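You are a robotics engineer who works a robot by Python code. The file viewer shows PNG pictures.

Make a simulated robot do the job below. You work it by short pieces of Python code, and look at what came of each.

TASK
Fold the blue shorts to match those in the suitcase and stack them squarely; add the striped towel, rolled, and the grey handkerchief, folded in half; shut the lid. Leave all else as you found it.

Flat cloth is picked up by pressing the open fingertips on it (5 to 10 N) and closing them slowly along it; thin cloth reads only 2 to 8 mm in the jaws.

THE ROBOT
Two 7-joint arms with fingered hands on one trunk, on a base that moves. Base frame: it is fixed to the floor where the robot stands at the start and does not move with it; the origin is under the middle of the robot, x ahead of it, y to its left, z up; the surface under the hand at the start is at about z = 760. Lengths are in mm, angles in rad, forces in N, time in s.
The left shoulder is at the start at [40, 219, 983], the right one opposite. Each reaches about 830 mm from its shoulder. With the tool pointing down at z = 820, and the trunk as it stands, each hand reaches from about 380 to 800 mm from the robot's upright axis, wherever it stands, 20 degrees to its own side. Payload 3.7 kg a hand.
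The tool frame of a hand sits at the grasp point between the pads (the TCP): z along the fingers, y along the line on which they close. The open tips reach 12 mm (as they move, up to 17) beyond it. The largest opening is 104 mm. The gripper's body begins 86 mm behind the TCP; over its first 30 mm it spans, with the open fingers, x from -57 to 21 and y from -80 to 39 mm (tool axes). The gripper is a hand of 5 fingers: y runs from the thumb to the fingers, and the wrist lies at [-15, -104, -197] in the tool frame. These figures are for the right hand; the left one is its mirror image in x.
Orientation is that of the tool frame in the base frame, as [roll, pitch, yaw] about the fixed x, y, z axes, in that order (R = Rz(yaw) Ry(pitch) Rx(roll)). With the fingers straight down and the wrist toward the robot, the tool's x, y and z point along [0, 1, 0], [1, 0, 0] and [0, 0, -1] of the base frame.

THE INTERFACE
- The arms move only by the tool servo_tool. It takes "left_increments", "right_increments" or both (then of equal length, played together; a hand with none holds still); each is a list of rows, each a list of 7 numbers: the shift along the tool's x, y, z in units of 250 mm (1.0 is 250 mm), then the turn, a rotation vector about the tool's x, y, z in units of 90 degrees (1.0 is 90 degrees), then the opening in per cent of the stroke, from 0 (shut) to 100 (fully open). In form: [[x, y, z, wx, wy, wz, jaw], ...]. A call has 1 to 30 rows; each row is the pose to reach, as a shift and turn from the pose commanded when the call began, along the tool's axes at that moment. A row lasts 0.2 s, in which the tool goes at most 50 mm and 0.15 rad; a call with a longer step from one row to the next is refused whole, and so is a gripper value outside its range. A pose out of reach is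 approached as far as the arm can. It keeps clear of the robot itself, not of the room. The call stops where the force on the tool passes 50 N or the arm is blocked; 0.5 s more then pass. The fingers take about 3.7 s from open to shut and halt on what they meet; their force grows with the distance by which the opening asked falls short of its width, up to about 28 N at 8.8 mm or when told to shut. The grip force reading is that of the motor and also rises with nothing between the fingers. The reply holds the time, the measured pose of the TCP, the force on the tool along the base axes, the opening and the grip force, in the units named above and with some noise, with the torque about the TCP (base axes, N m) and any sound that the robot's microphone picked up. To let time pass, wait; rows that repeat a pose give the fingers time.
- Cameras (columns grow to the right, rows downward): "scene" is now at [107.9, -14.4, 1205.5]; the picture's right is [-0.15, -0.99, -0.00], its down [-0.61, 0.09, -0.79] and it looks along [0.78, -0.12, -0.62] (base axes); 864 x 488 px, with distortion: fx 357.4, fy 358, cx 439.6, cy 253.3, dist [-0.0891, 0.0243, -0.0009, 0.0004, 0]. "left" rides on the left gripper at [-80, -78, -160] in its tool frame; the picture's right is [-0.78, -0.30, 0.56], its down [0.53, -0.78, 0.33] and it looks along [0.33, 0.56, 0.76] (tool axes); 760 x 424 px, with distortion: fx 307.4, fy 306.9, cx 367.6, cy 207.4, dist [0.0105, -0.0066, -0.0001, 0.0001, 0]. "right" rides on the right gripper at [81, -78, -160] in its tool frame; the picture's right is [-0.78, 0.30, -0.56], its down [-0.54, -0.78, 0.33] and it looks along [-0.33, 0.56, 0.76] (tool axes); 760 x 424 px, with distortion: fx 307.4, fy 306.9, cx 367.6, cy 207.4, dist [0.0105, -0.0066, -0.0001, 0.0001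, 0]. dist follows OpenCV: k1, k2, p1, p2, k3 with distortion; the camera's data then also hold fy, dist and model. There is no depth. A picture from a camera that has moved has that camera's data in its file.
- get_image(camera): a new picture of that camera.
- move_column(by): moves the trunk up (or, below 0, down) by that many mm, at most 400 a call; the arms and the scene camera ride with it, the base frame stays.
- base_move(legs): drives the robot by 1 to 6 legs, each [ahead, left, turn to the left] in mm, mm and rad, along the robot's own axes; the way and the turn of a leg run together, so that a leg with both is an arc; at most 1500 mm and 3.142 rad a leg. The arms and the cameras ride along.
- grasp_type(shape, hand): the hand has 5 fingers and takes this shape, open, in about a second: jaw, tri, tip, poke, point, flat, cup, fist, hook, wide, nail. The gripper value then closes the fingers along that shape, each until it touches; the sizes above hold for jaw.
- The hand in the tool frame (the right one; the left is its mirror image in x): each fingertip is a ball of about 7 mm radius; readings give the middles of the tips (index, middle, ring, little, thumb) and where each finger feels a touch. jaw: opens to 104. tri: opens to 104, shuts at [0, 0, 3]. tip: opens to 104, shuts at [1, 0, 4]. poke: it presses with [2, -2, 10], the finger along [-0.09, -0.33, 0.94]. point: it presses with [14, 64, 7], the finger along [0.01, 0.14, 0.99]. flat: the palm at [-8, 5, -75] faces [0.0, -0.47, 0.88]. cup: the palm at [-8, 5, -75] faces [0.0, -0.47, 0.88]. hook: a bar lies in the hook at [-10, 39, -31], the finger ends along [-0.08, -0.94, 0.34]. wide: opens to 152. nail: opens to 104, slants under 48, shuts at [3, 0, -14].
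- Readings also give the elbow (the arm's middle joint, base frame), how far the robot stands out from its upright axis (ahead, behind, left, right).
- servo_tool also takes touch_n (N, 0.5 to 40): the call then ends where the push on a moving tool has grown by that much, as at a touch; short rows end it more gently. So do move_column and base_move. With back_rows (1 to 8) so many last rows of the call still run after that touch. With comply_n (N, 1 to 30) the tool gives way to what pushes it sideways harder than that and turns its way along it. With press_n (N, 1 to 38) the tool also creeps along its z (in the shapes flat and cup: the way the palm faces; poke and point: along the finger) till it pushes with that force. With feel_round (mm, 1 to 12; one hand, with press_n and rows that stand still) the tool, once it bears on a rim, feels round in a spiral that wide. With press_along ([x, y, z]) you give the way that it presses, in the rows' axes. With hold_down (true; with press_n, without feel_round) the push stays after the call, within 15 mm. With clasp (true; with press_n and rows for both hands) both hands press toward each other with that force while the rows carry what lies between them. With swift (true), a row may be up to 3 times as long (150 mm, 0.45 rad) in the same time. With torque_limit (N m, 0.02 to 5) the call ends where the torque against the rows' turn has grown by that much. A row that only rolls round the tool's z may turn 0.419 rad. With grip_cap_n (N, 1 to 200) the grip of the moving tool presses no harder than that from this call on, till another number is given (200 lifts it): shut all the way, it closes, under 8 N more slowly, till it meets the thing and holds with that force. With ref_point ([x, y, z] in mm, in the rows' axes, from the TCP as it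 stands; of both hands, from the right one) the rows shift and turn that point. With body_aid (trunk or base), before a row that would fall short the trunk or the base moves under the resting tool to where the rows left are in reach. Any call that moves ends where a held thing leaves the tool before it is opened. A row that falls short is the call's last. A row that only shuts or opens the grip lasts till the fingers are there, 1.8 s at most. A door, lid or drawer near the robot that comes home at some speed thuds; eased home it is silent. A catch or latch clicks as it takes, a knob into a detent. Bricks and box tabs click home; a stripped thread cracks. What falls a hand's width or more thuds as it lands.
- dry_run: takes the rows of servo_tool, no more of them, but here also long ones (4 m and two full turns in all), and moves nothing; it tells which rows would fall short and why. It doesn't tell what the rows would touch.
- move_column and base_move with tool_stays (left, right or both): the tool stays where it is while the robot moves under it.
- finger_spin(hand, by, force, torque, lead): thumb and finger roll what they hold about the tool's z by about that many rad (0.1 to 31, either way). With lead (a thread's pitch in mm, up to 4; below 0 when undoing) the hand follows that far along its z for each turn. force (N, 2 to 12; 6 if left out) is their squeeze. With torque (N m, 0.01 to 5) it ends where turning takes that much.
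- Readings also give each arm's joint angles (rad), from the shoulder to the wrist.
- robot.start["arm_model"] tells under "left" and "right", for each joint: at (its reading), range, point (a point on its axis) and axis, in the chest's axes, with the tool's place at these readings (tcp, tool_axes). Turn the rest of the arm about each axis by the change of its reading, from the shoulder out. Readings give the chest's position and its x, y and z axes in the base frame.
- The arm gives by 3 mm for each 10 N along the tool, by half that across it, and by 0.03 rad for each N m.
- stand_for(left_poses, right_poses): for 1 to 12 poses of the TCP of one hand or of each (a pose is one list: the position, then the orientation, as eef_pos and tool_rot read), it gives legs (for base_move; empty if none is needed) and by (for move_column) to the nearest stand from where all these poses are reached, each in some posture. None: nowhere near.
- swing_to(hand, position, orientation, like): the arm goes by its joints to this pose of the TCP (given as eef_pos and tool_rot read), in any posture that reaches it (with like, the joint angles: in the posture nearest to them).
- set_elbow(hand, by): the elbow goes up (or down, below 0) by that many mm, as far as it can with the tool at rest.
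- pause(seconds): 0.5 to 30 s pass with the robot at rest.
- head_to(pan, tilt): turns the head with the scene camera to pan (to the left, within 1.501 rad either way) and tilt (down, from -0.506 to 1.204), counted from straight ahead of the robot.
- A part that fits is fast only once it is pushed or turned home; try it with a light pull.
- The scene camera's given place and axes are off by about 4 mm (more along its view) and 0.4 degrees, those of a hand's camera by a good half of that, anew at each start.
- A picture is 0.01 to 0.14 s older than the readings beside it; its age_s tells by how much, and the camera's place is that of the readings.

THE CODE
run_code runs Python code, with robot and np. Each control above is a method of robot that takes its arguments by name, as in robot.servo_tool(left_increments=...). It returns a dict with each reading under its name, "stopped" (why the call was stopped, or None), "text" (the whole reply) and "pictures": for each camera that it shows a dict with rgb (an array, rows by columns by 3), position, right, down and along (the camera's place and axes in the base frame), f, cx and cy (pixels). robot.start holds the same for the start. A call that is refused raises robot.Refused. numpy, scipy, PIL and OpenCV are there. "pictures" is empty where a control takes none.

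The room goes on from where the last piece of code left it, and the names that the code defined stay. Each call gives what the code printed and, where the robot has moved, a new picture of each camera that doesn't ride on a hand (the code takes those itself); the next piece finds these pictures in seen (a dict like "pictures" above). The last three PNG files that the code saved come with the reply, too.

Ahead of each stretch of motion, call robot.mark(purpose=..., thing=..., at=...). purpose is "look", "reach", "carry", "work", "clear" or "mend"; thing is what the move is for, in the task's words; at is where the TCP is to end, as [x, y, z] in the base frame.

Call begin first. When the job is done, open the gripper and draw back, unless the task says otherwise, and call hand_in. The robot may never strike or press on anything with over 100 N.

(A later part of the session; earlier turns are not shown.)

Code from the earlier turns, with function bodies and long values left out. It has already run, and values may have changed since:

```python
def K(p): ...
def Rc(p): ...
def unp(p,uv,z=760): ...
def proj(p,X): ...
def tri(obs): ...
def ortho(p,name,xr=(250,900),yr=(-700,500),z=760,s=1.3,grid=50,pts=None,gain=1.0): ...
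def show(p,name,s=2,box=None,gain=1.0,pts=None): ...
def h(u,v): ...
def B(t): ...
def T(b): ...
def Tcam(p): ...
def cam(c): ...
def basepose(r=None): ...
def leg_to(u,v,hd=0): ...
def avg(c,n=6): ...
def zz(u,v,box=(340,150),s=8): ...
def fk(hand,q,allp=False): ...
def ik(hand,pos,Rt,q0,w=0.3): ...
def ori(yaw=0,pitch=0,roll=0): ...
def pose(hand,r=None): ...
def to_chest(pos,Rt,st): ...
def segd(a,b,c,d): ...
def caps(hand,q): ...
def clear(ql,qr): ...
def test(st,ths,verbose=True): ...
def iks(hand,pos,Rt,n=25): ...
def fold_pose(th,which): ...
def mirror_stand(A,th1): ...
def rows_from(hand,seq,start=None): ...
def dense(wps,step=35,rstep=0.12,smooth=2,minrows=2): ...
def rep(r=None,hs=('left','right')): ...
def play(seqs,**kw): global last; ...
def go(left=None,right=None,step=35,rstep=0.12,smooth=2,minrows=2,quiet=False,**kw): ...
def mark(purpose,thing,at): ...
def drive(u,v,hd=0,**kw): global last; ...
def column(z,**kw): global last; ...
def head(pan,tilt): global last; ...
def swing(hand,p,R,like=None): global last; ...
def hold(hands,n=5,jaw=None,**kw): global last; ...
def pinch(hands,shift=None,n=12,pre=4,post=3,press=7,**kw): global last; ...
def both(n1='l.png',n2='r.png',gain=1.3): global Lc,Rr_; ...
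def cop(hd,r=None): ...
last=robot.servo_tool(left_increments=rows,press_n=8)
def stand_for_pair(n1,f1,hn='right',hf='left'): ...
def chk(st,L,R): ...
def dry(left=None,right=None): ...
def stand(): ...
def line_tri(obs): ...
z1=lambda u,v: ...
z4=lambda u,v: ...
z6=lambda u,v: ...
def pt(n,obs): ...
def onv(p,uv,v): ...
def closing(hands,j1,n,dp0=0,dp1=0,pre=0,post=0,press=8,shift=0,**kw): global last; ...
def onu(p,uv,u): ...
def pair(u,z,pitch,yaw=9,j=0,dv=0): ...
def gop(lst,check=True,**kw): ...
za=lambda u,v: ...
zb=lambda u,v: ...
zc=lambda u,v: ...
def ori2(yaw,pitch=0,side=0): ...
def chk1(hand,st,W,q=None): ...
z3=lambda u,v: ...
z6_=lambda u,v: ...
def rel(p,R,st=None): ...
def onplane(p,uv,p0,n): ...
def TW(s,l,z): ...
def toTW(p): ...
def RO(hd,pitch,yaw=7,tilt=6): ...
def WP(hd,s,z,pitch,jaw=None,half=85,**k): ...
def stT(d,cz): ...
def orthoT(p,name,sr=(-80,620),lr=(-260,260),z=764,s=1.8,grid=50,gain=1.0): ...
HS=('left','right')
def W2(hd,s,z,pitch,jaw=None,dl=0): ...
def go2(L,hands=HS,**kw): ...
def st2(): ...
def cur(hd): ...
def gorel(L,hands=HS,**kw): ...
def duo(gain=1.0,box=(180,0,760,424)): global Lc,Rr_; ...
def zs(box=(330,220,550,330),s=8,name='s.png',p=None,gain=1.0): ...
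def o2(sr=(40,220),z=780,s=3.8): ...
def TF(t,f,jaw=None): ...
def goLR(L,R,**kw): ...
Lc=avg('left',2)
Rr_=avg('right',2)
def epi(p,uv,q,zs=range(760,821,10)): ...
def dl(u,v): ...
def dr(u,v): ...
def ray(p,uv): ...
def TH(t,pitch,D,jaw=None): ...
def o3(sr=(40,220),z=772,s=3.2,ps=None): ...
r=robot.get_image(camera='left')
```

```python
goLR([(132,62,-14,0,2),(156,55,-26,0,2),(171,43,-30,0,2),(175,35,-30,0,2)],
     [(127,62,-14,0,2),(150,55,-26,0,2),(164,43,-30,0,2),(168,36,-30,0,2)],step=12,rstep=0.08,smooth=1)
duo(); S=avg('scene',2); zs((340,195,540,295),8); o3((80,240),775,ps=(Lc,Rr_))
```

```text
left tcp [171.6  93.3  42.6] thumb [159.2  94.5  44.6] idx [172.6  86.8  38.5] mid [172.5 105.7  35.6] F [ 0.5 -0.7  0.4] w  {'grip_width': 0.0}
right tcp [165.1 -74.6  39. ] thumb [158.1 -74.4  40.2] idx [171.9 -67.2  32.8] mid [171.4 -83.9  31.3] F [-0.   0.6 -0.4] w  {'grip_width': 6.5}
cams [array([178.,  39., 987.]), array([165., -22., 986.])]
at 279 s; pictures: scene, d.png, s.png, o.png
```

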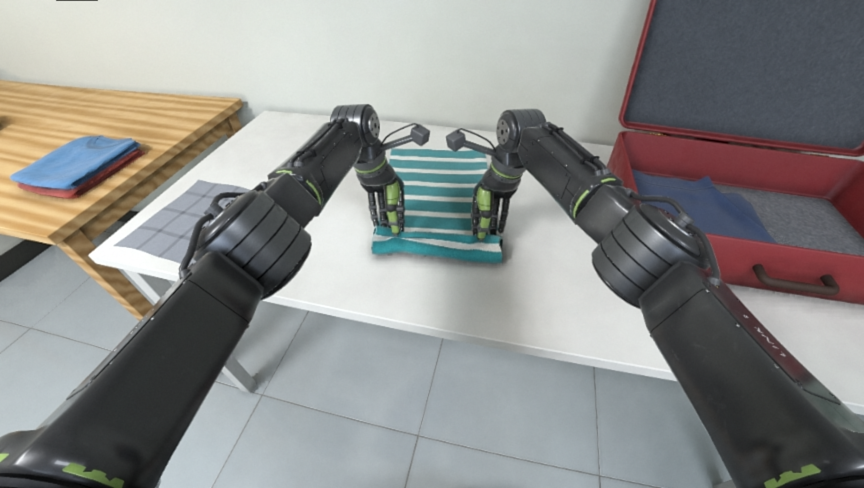

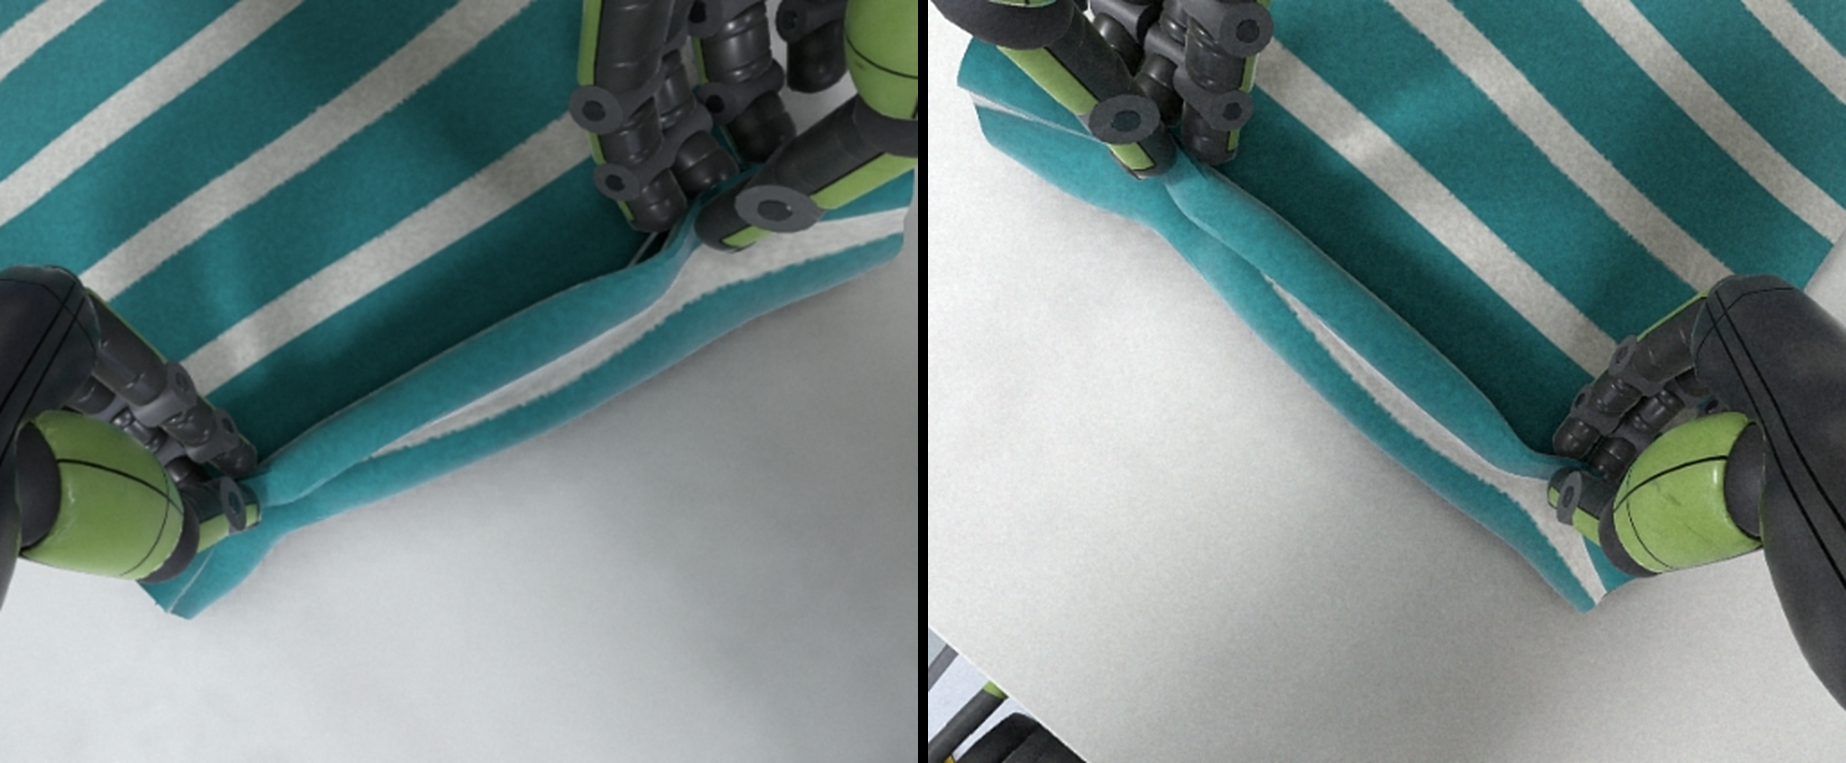

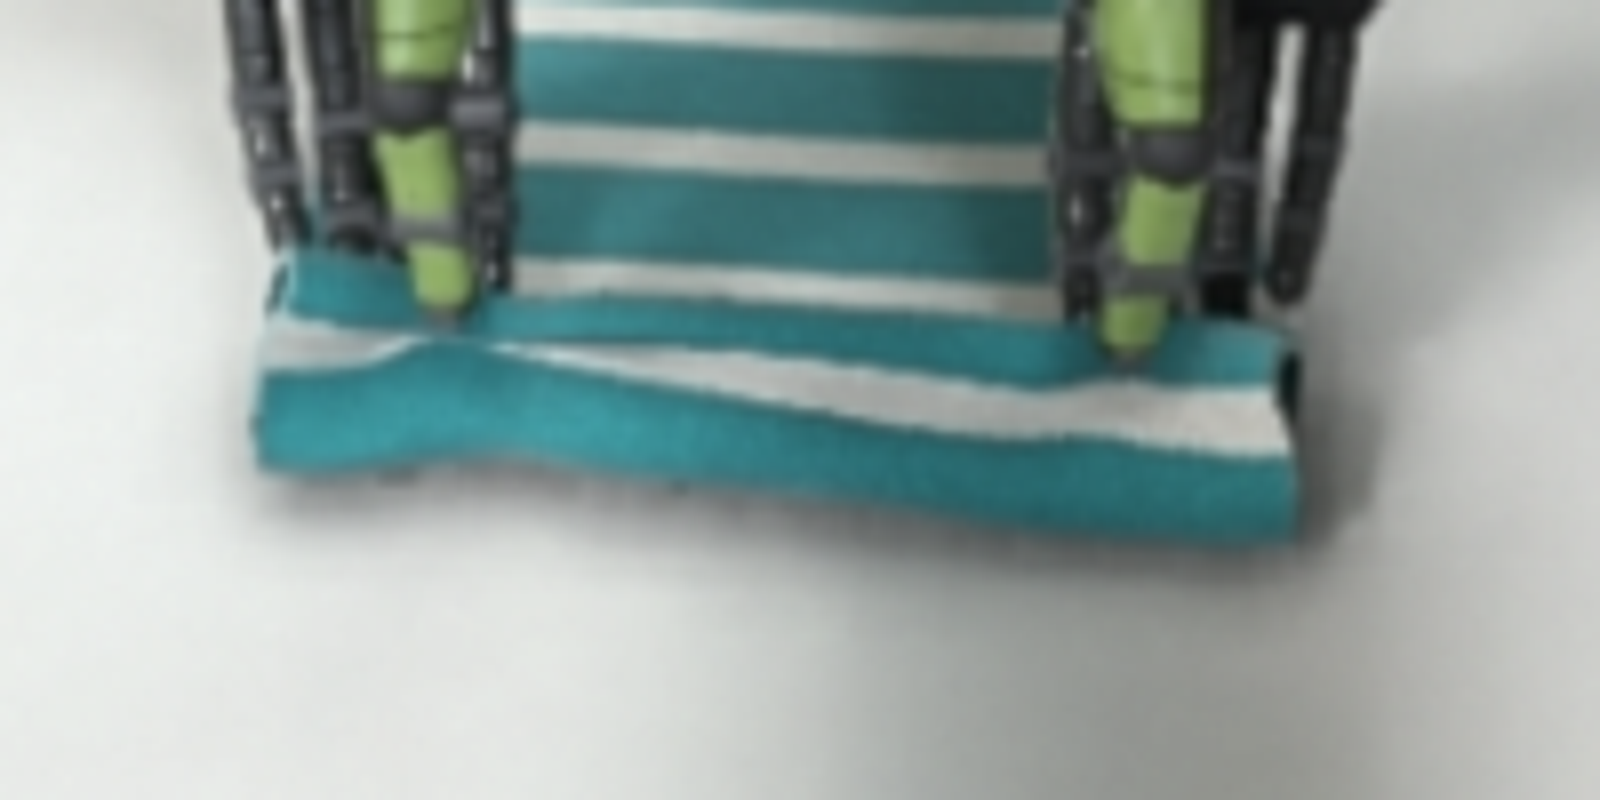

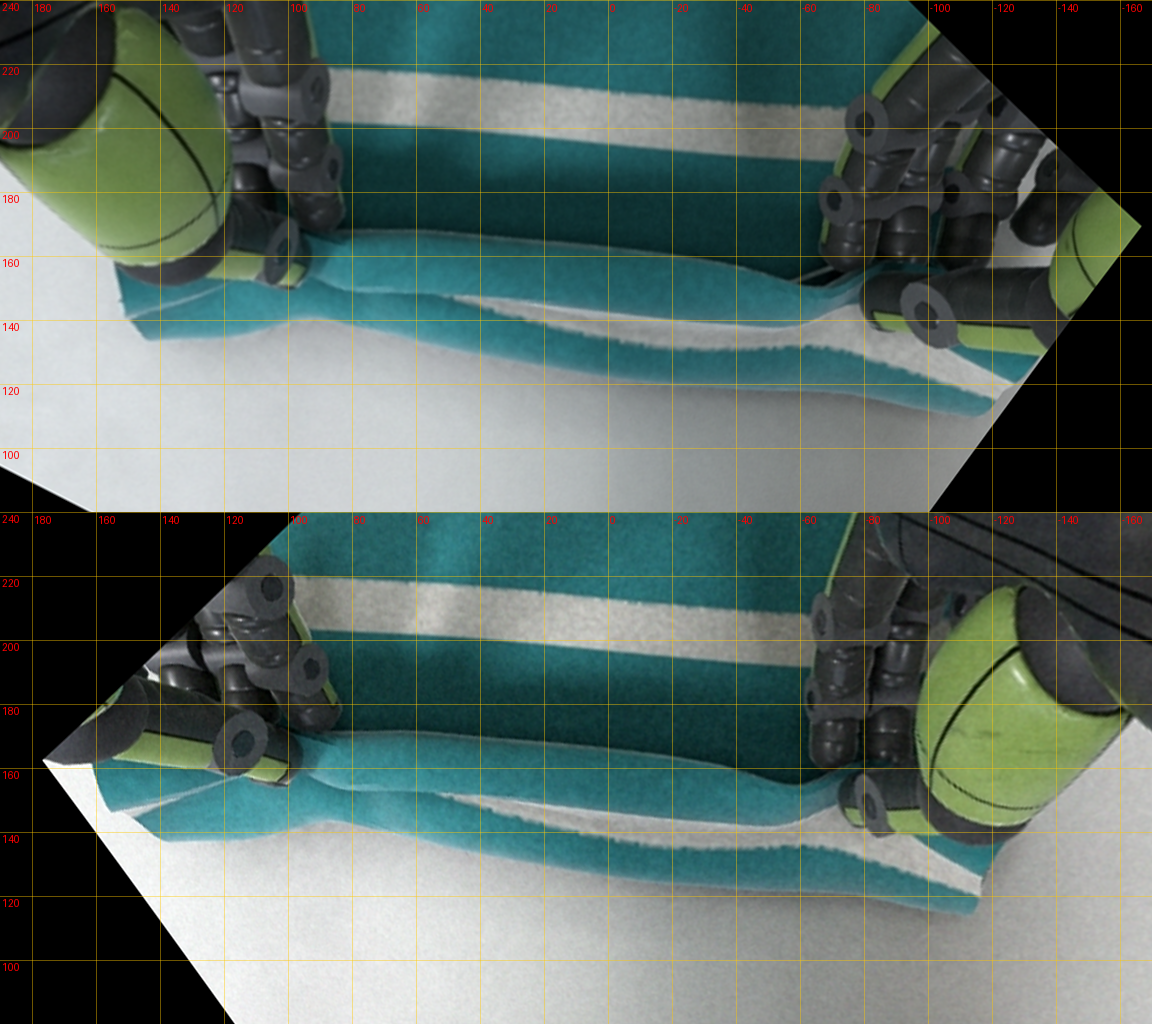

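```python
goLR([(186,32,-18,0,1)],[(183,32,-18,0,1)],step=10,rstep=0.08,smooth=1)
mark('reach','striped towel',W2('right',160,55,22)[0])
goLR([(196,34,-8,16,1),(200,44,4,34,1),(188,62,16,50,0),(168,66,24,60,0)],[(193,34,-8,20,1),(197,44,4,36,1),(183,62,16,50,0),(160,66,24,60,0)],step=9,rstep=0.07,smooth=1,grip_cap_n=200)
duo(); S=avg('scene',2); zs((340,195,540,295),8); o3((80,240),775,ps=(Lc,Rr_))
```

```text
left tcp [183.8  93.8  32.5] thumb [171.2  95.   32.1] idx [184.9  86.   27. ] mid [186.5 105.9  24.4] F [ 0.2 -0.5  1.3] w  {'grip_width': 0.0}
right tcp [182.6 -73.5  32.6] thumb [175.5 -73.4  32.3] idx [190.4 -66.2  26.4] mid [190.3 -82.8  26.3] F [-0.5  0.6 -0.3] w  {'grip_width': 5.9}
left tcp [168.2  91.9  65.9] thumb [134.1  96.8  46.7] idx [203.5  81.5  78.2] mid [204.7  98.5  78.6] F [0.2 0.2 0.4] w  {'grip_width': 59.9}
right tcp [159.8 -71.5  66.2] thumb [126.7 -77.3  47. ] idx [194.6 -59.9  78.6] mid [197.2 -77.2  78. ] F [-0.2  0.3 -0.3] w  {'grip_width': 62.4}
cams [array([ 22.,  38., 939.]), array([  5., -18., 941.])]
at 284 s; pictures: scene, d.png, s.png, o.png
```

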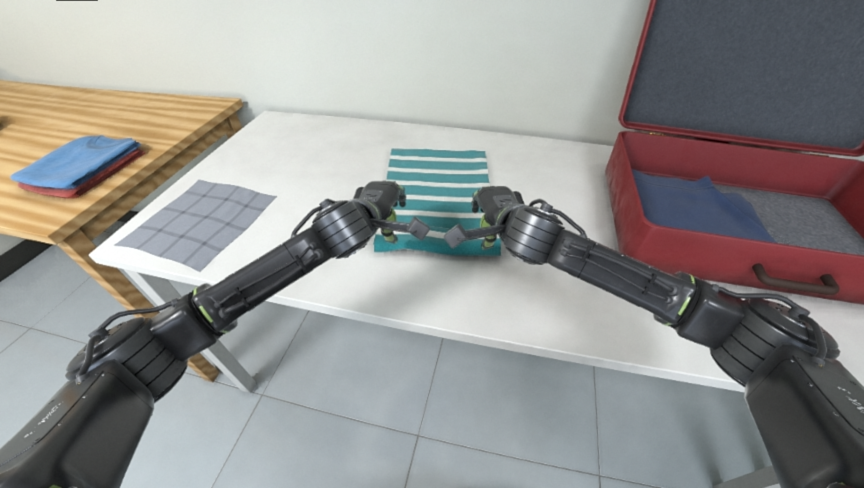

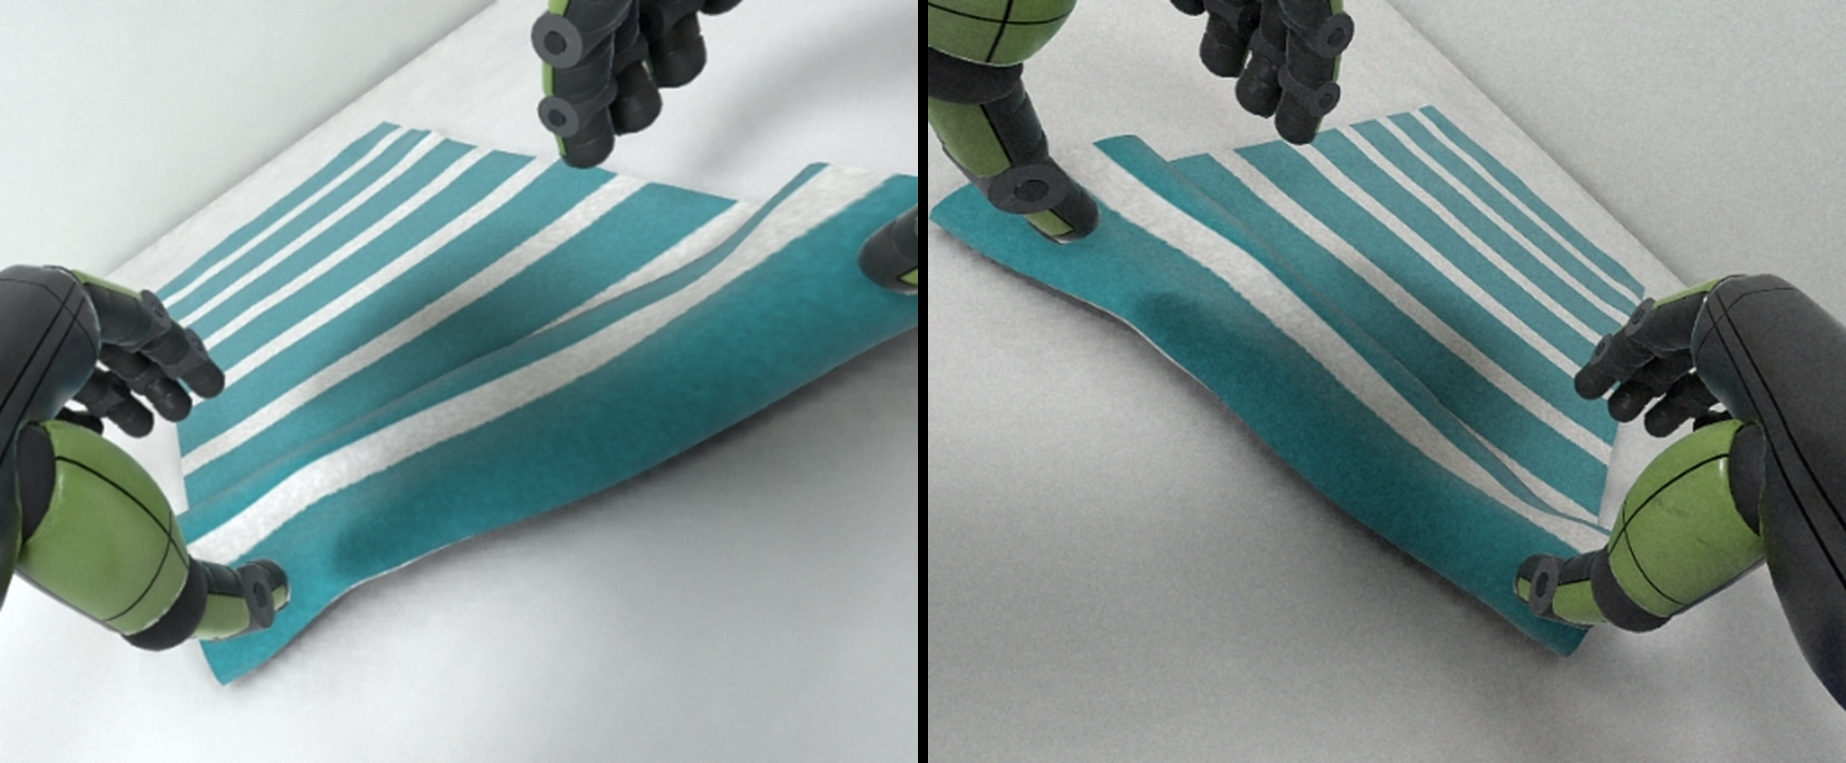

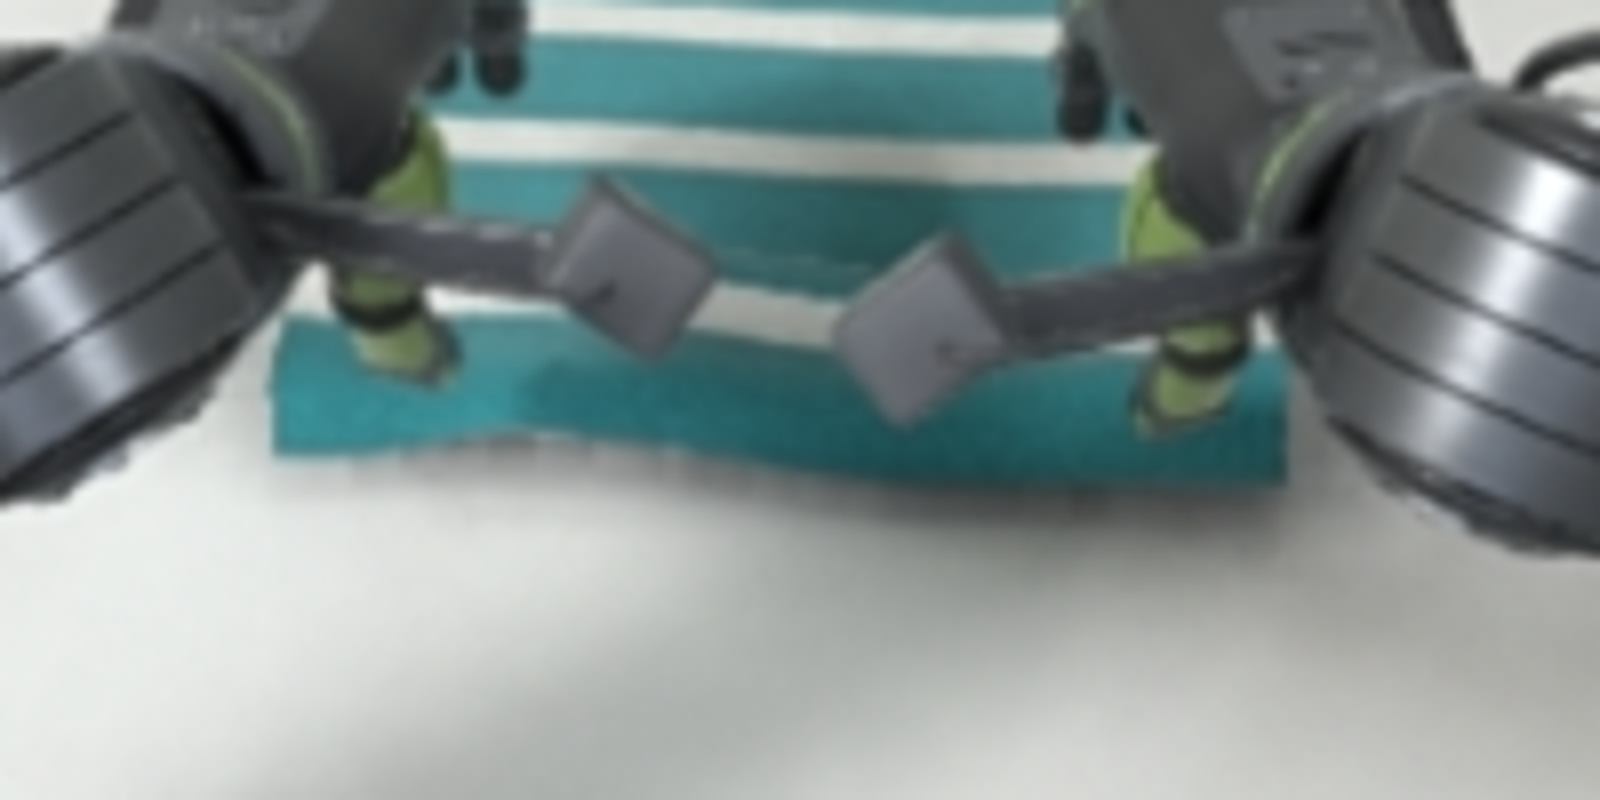

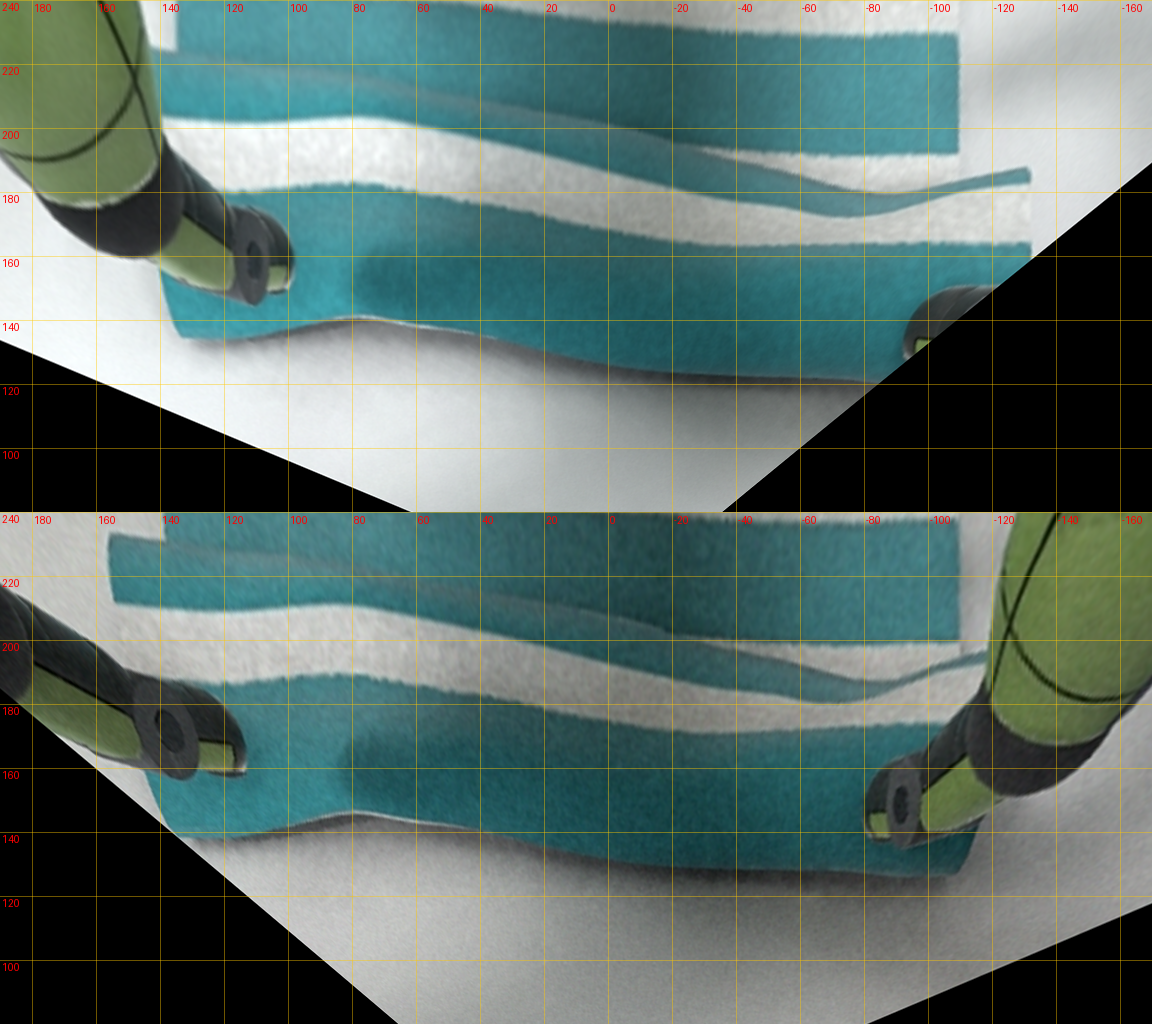

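```python
DS={'left':0.,'right':0.}
def grab(r0,h=27,zf=21,a=42,cap=14,pre=()):
    def path(r): return [TF((r-15,34),(r+a+12,h+34)),TF((r-14,11.3),(r+a+7,h+16))]
    mark('reach','striped towel',W2('right',r0[1]+24,21,22)[0])
    goLR(path(r0[0]),path(r0[1]),step=14,rstep=0.1,smooth=1)
    def path(r): return [TF((r-8,11),(r+a,max(zf,h-3))),TF((r+8,12),(r+a-6,zf)),TF((r+15,14),(r+a-10,zf),0),TF((r+15,14),(r+a-10,zf),0)]
    goLR(path(r0[0]),path(r0[1]),step=2.4,rstep=0.06,smooth=1,grip_cap_n=cap)
    print('grip',last['left_finger_force'],last['right_finger_force'])
grab((149,133))
duo()
```

```text
left tcp [164.5  91.5  29.8] thumb [134.9  95.2  11.3] idx [194.7  81.1  42.1] mid [199.1  97.4  41.8] F [-0.2  0.   0. ] w  {'grip_width': 54.3}
right tcp [149.2 -71.9  30.2] thumb [120.5 -75.4  12. ] idx [181.  -60.9  43.2] mid [181.9 -78.1  41.7] F [-0.2  0.2 -0.2] w  {'grip_width': 53.7}
left tcp [171.3  92.3  21. ] thumb [165.8  92.2  19.2] idx [184.8  84.6  23.6] mid [187.9 101.1  23.7] F [-0.4  0.1  0.3] w  {'grip_width': 17.8}
right tcp [155.3 -71.6  21.2] thumb [147.5 -70.8  18.7] idx [169.1 -64.8  24.2] mid [172.5 -80.1  24.6] F [-0.5  0.7  0.7] w  {'grip_width': 18.9}
grip 14.4 14.2
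at 288 s; pictures: scene, d.png
```

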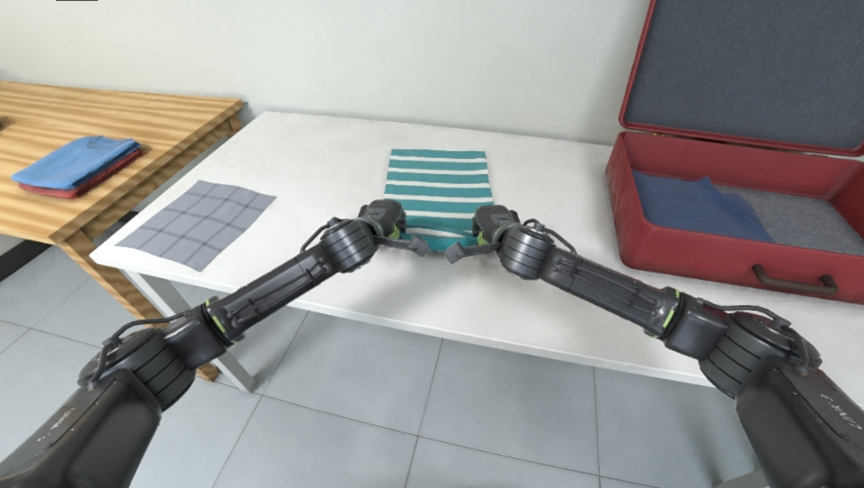

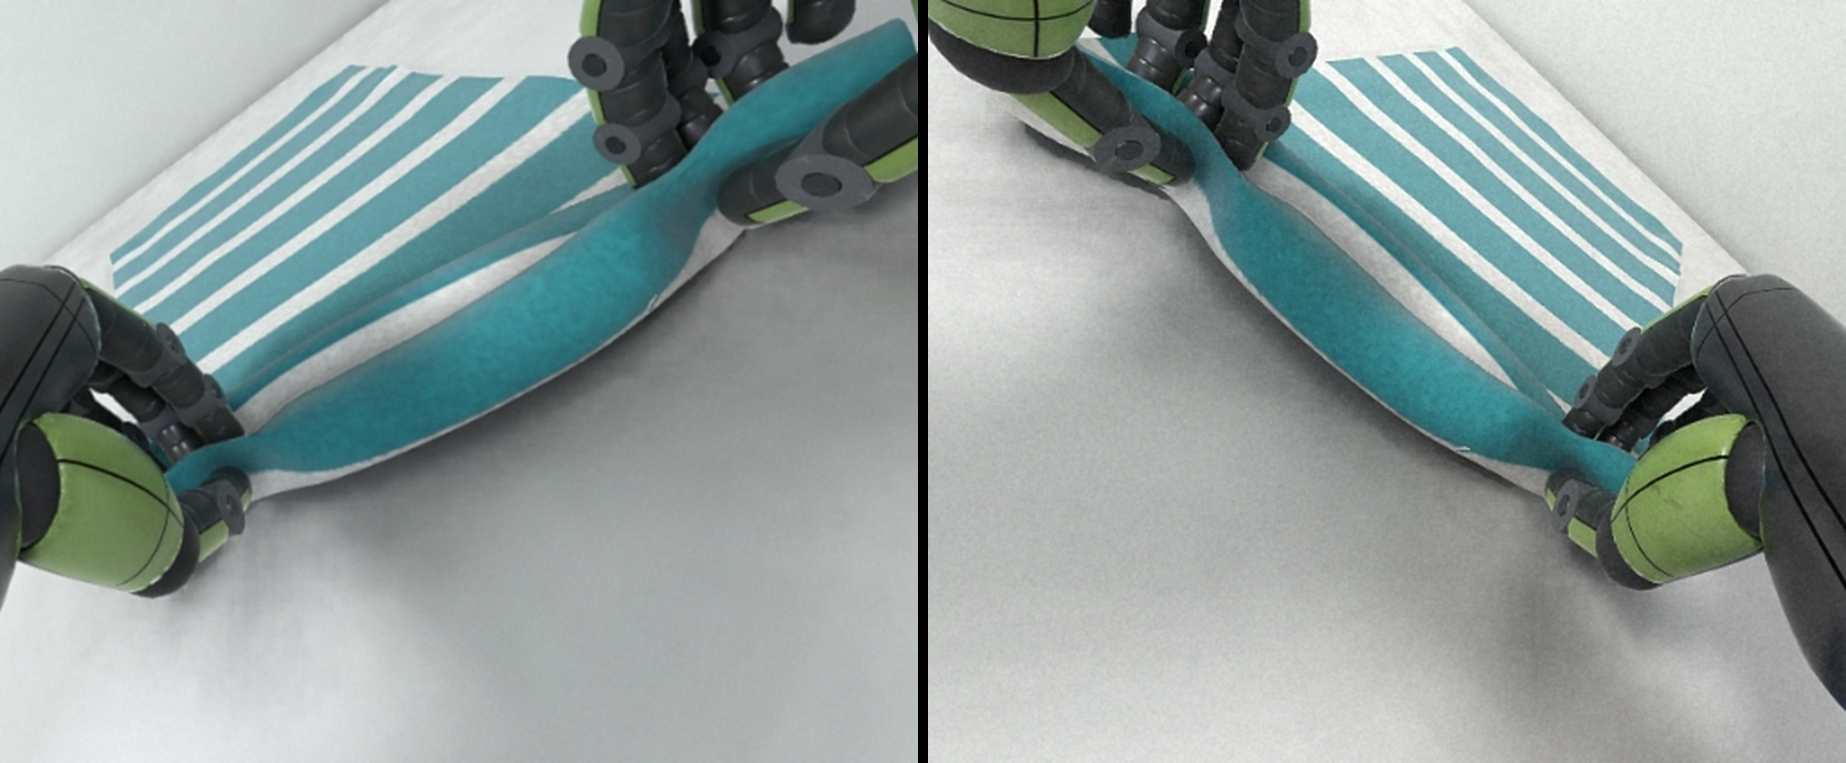

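```python
def turn(x1,sp,zt=58,ze=36,pe=-26):
    def path(x,s): return [((x+cur('left')[0])/2,36,20,0,1),(x,48,12,0,2),(x+(s-x)*.35,zt,-12,0,2),(x+(s-x)*.72,zt-7,-28,0,2),(s,ze,pe,0,1)]
    mark('work','striped towel',W2('right',sp[1],ze,pe)[0])
    goLR(path(x1[0],sp[0]),path(x1[1],sp[1]),step=18,rstep=0.1,smooth=2)
turn((69,60),(158,156))
duo(); S=avg('scene',2); zs((340,195,540,295),8); o3((60,220),775,ps=(Lc,Rr_))
```

```text
left tcp [157.8  93.2  36.2] thumb [149.5  93.1  37.6] idx [164.7  85.1  28.5] mid [166.1 102.6  26.1] F [ 0.2 -0.3  0.5] w  {'grip_width': 4.6}
right tcp [156.1 -73.3  35.1] thumb [143.8 -72.6  36.9] idx [162.7 -65.9  28.4] mid [164.9 -82.6  25.1] F [-0.4  0.7  0.4] w  {'grip_width': 5.7}
cams [array([152.,  38., 980.]), array([151., -20., 983.])]
at 292 s; pictures: scene, d.png, s.png, o.png
```

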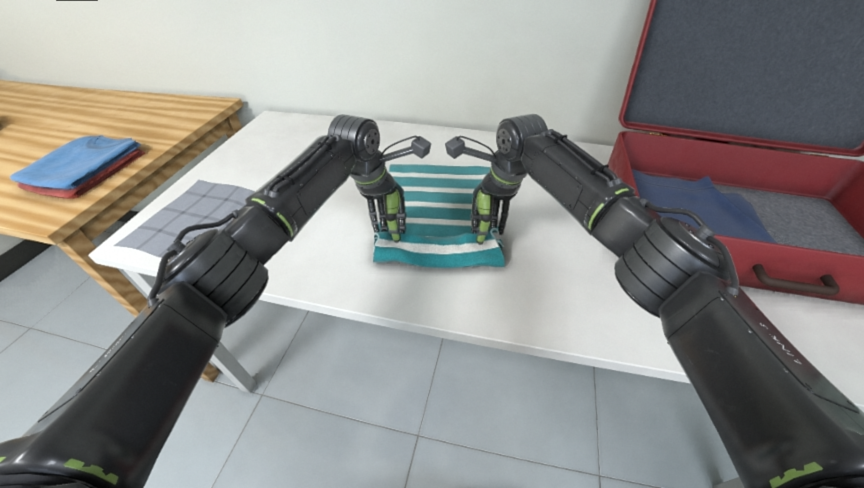

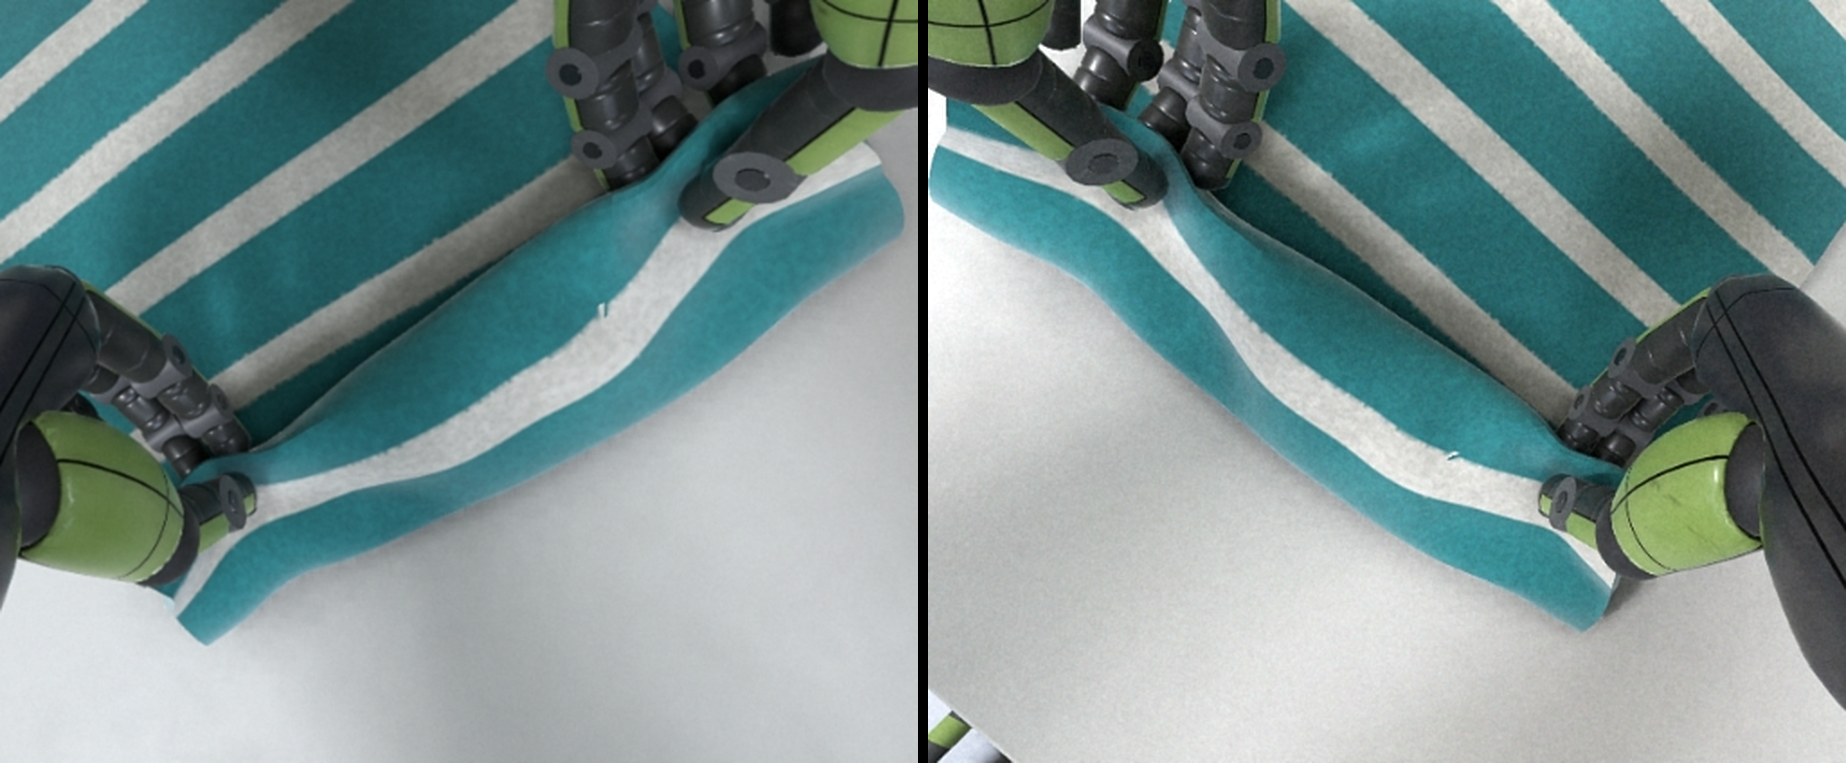

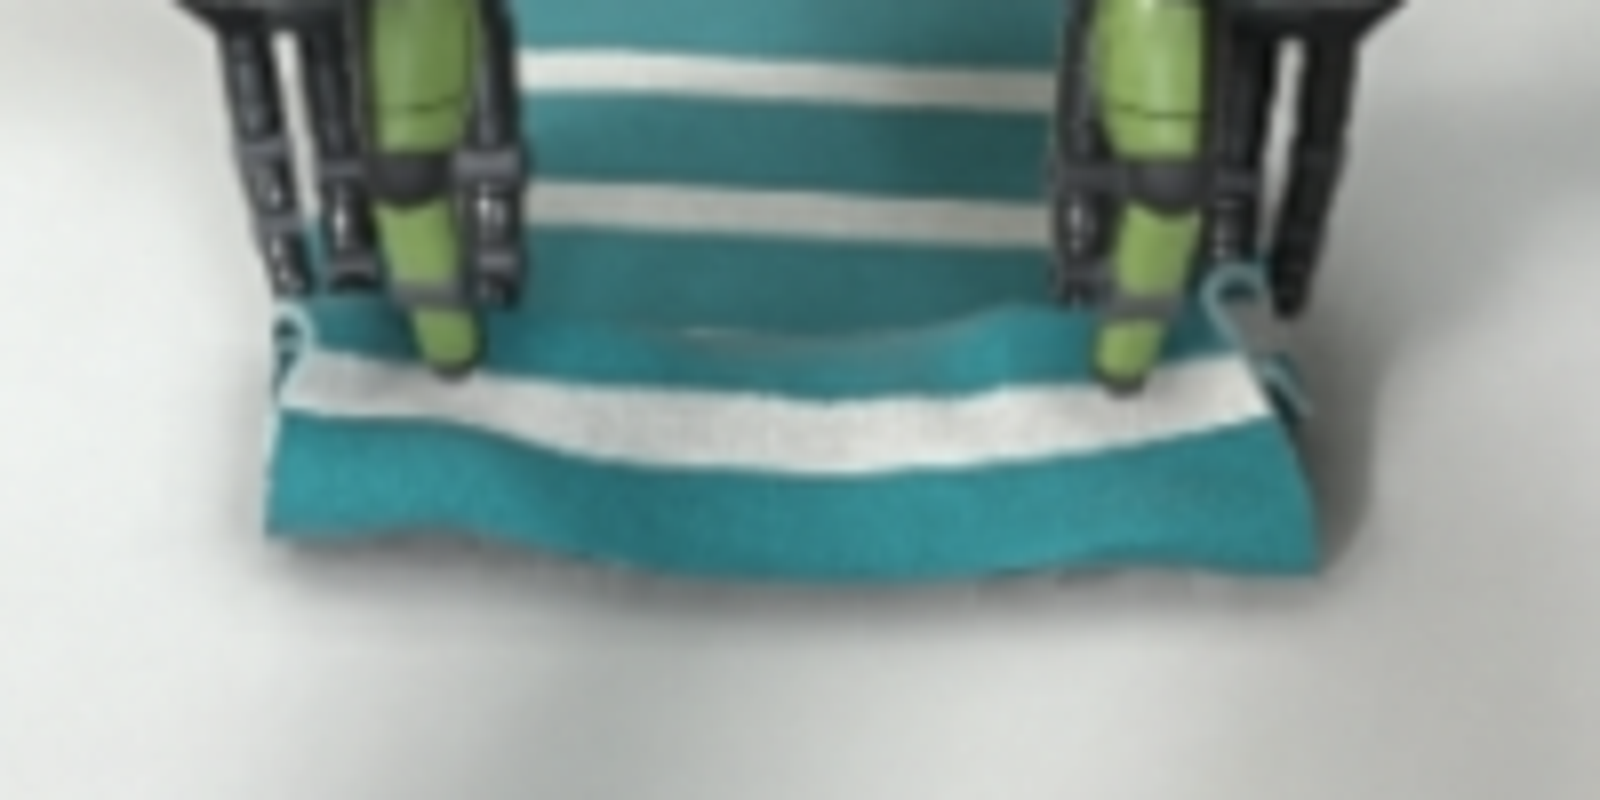

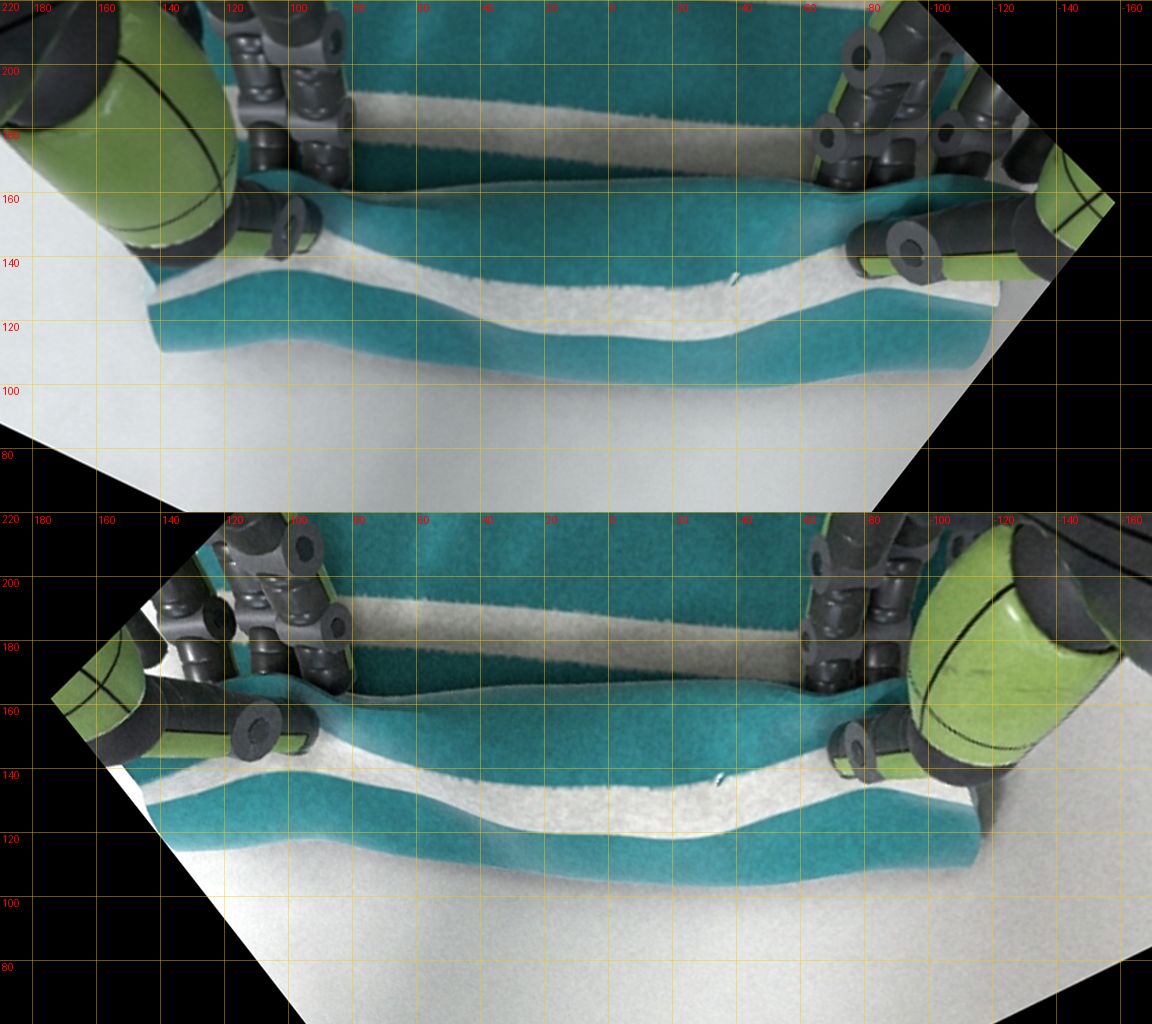

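```python
def letgo(r0,zup=72,jaw=66):
    c={hd:cur(hd) for hd in HS}
    def path(c,r): return [(c[0]+8,c[2]-2,-18,0,1),(c[0]+19,c[2],-8,20,1),(c[0]+24,c[2]+11,4,38,1),(c[0]+14,zup-4,16,54,0),(r+24,zup,24,jaw,0)]
    mark('reach','striped towel',W2('right',r0[1]+24,zup,24)[0])
    goLR(path(c['left'],r0[0]),path(c['right'],r0[1]),step=10,rstep=0.08,smooth=1,grip_cap_n=200)
letgo((120,114))
duo(); S=avg('scene',2); zs((340,195,540,295),8); o3((60,220),775,ps=(Lc,Rr_))
```

```text
left tcp [143.   91.8  71.9] thumb [106.   96.3  51.6] idx [179.7  80.8  85.8] mid [184.4  97.2  85.2] F [-0.1  0.2  0.3] w  {'grip_width': 67.2}
right tcp [137.8 -72.1  72.8] thumb [101.  -77.1  52.8] idx [174.8 -60.8  86.1] mid [178.5 -77.6  85.4] F [-0.5  0.9 -0.1] w  {'grip_width': 68.3}
cams [array([ -4.,  39., 946.]), array([ -9., -19., 949.])]
at 295 s; pictures: scene, d.png, s.png, o.png
```

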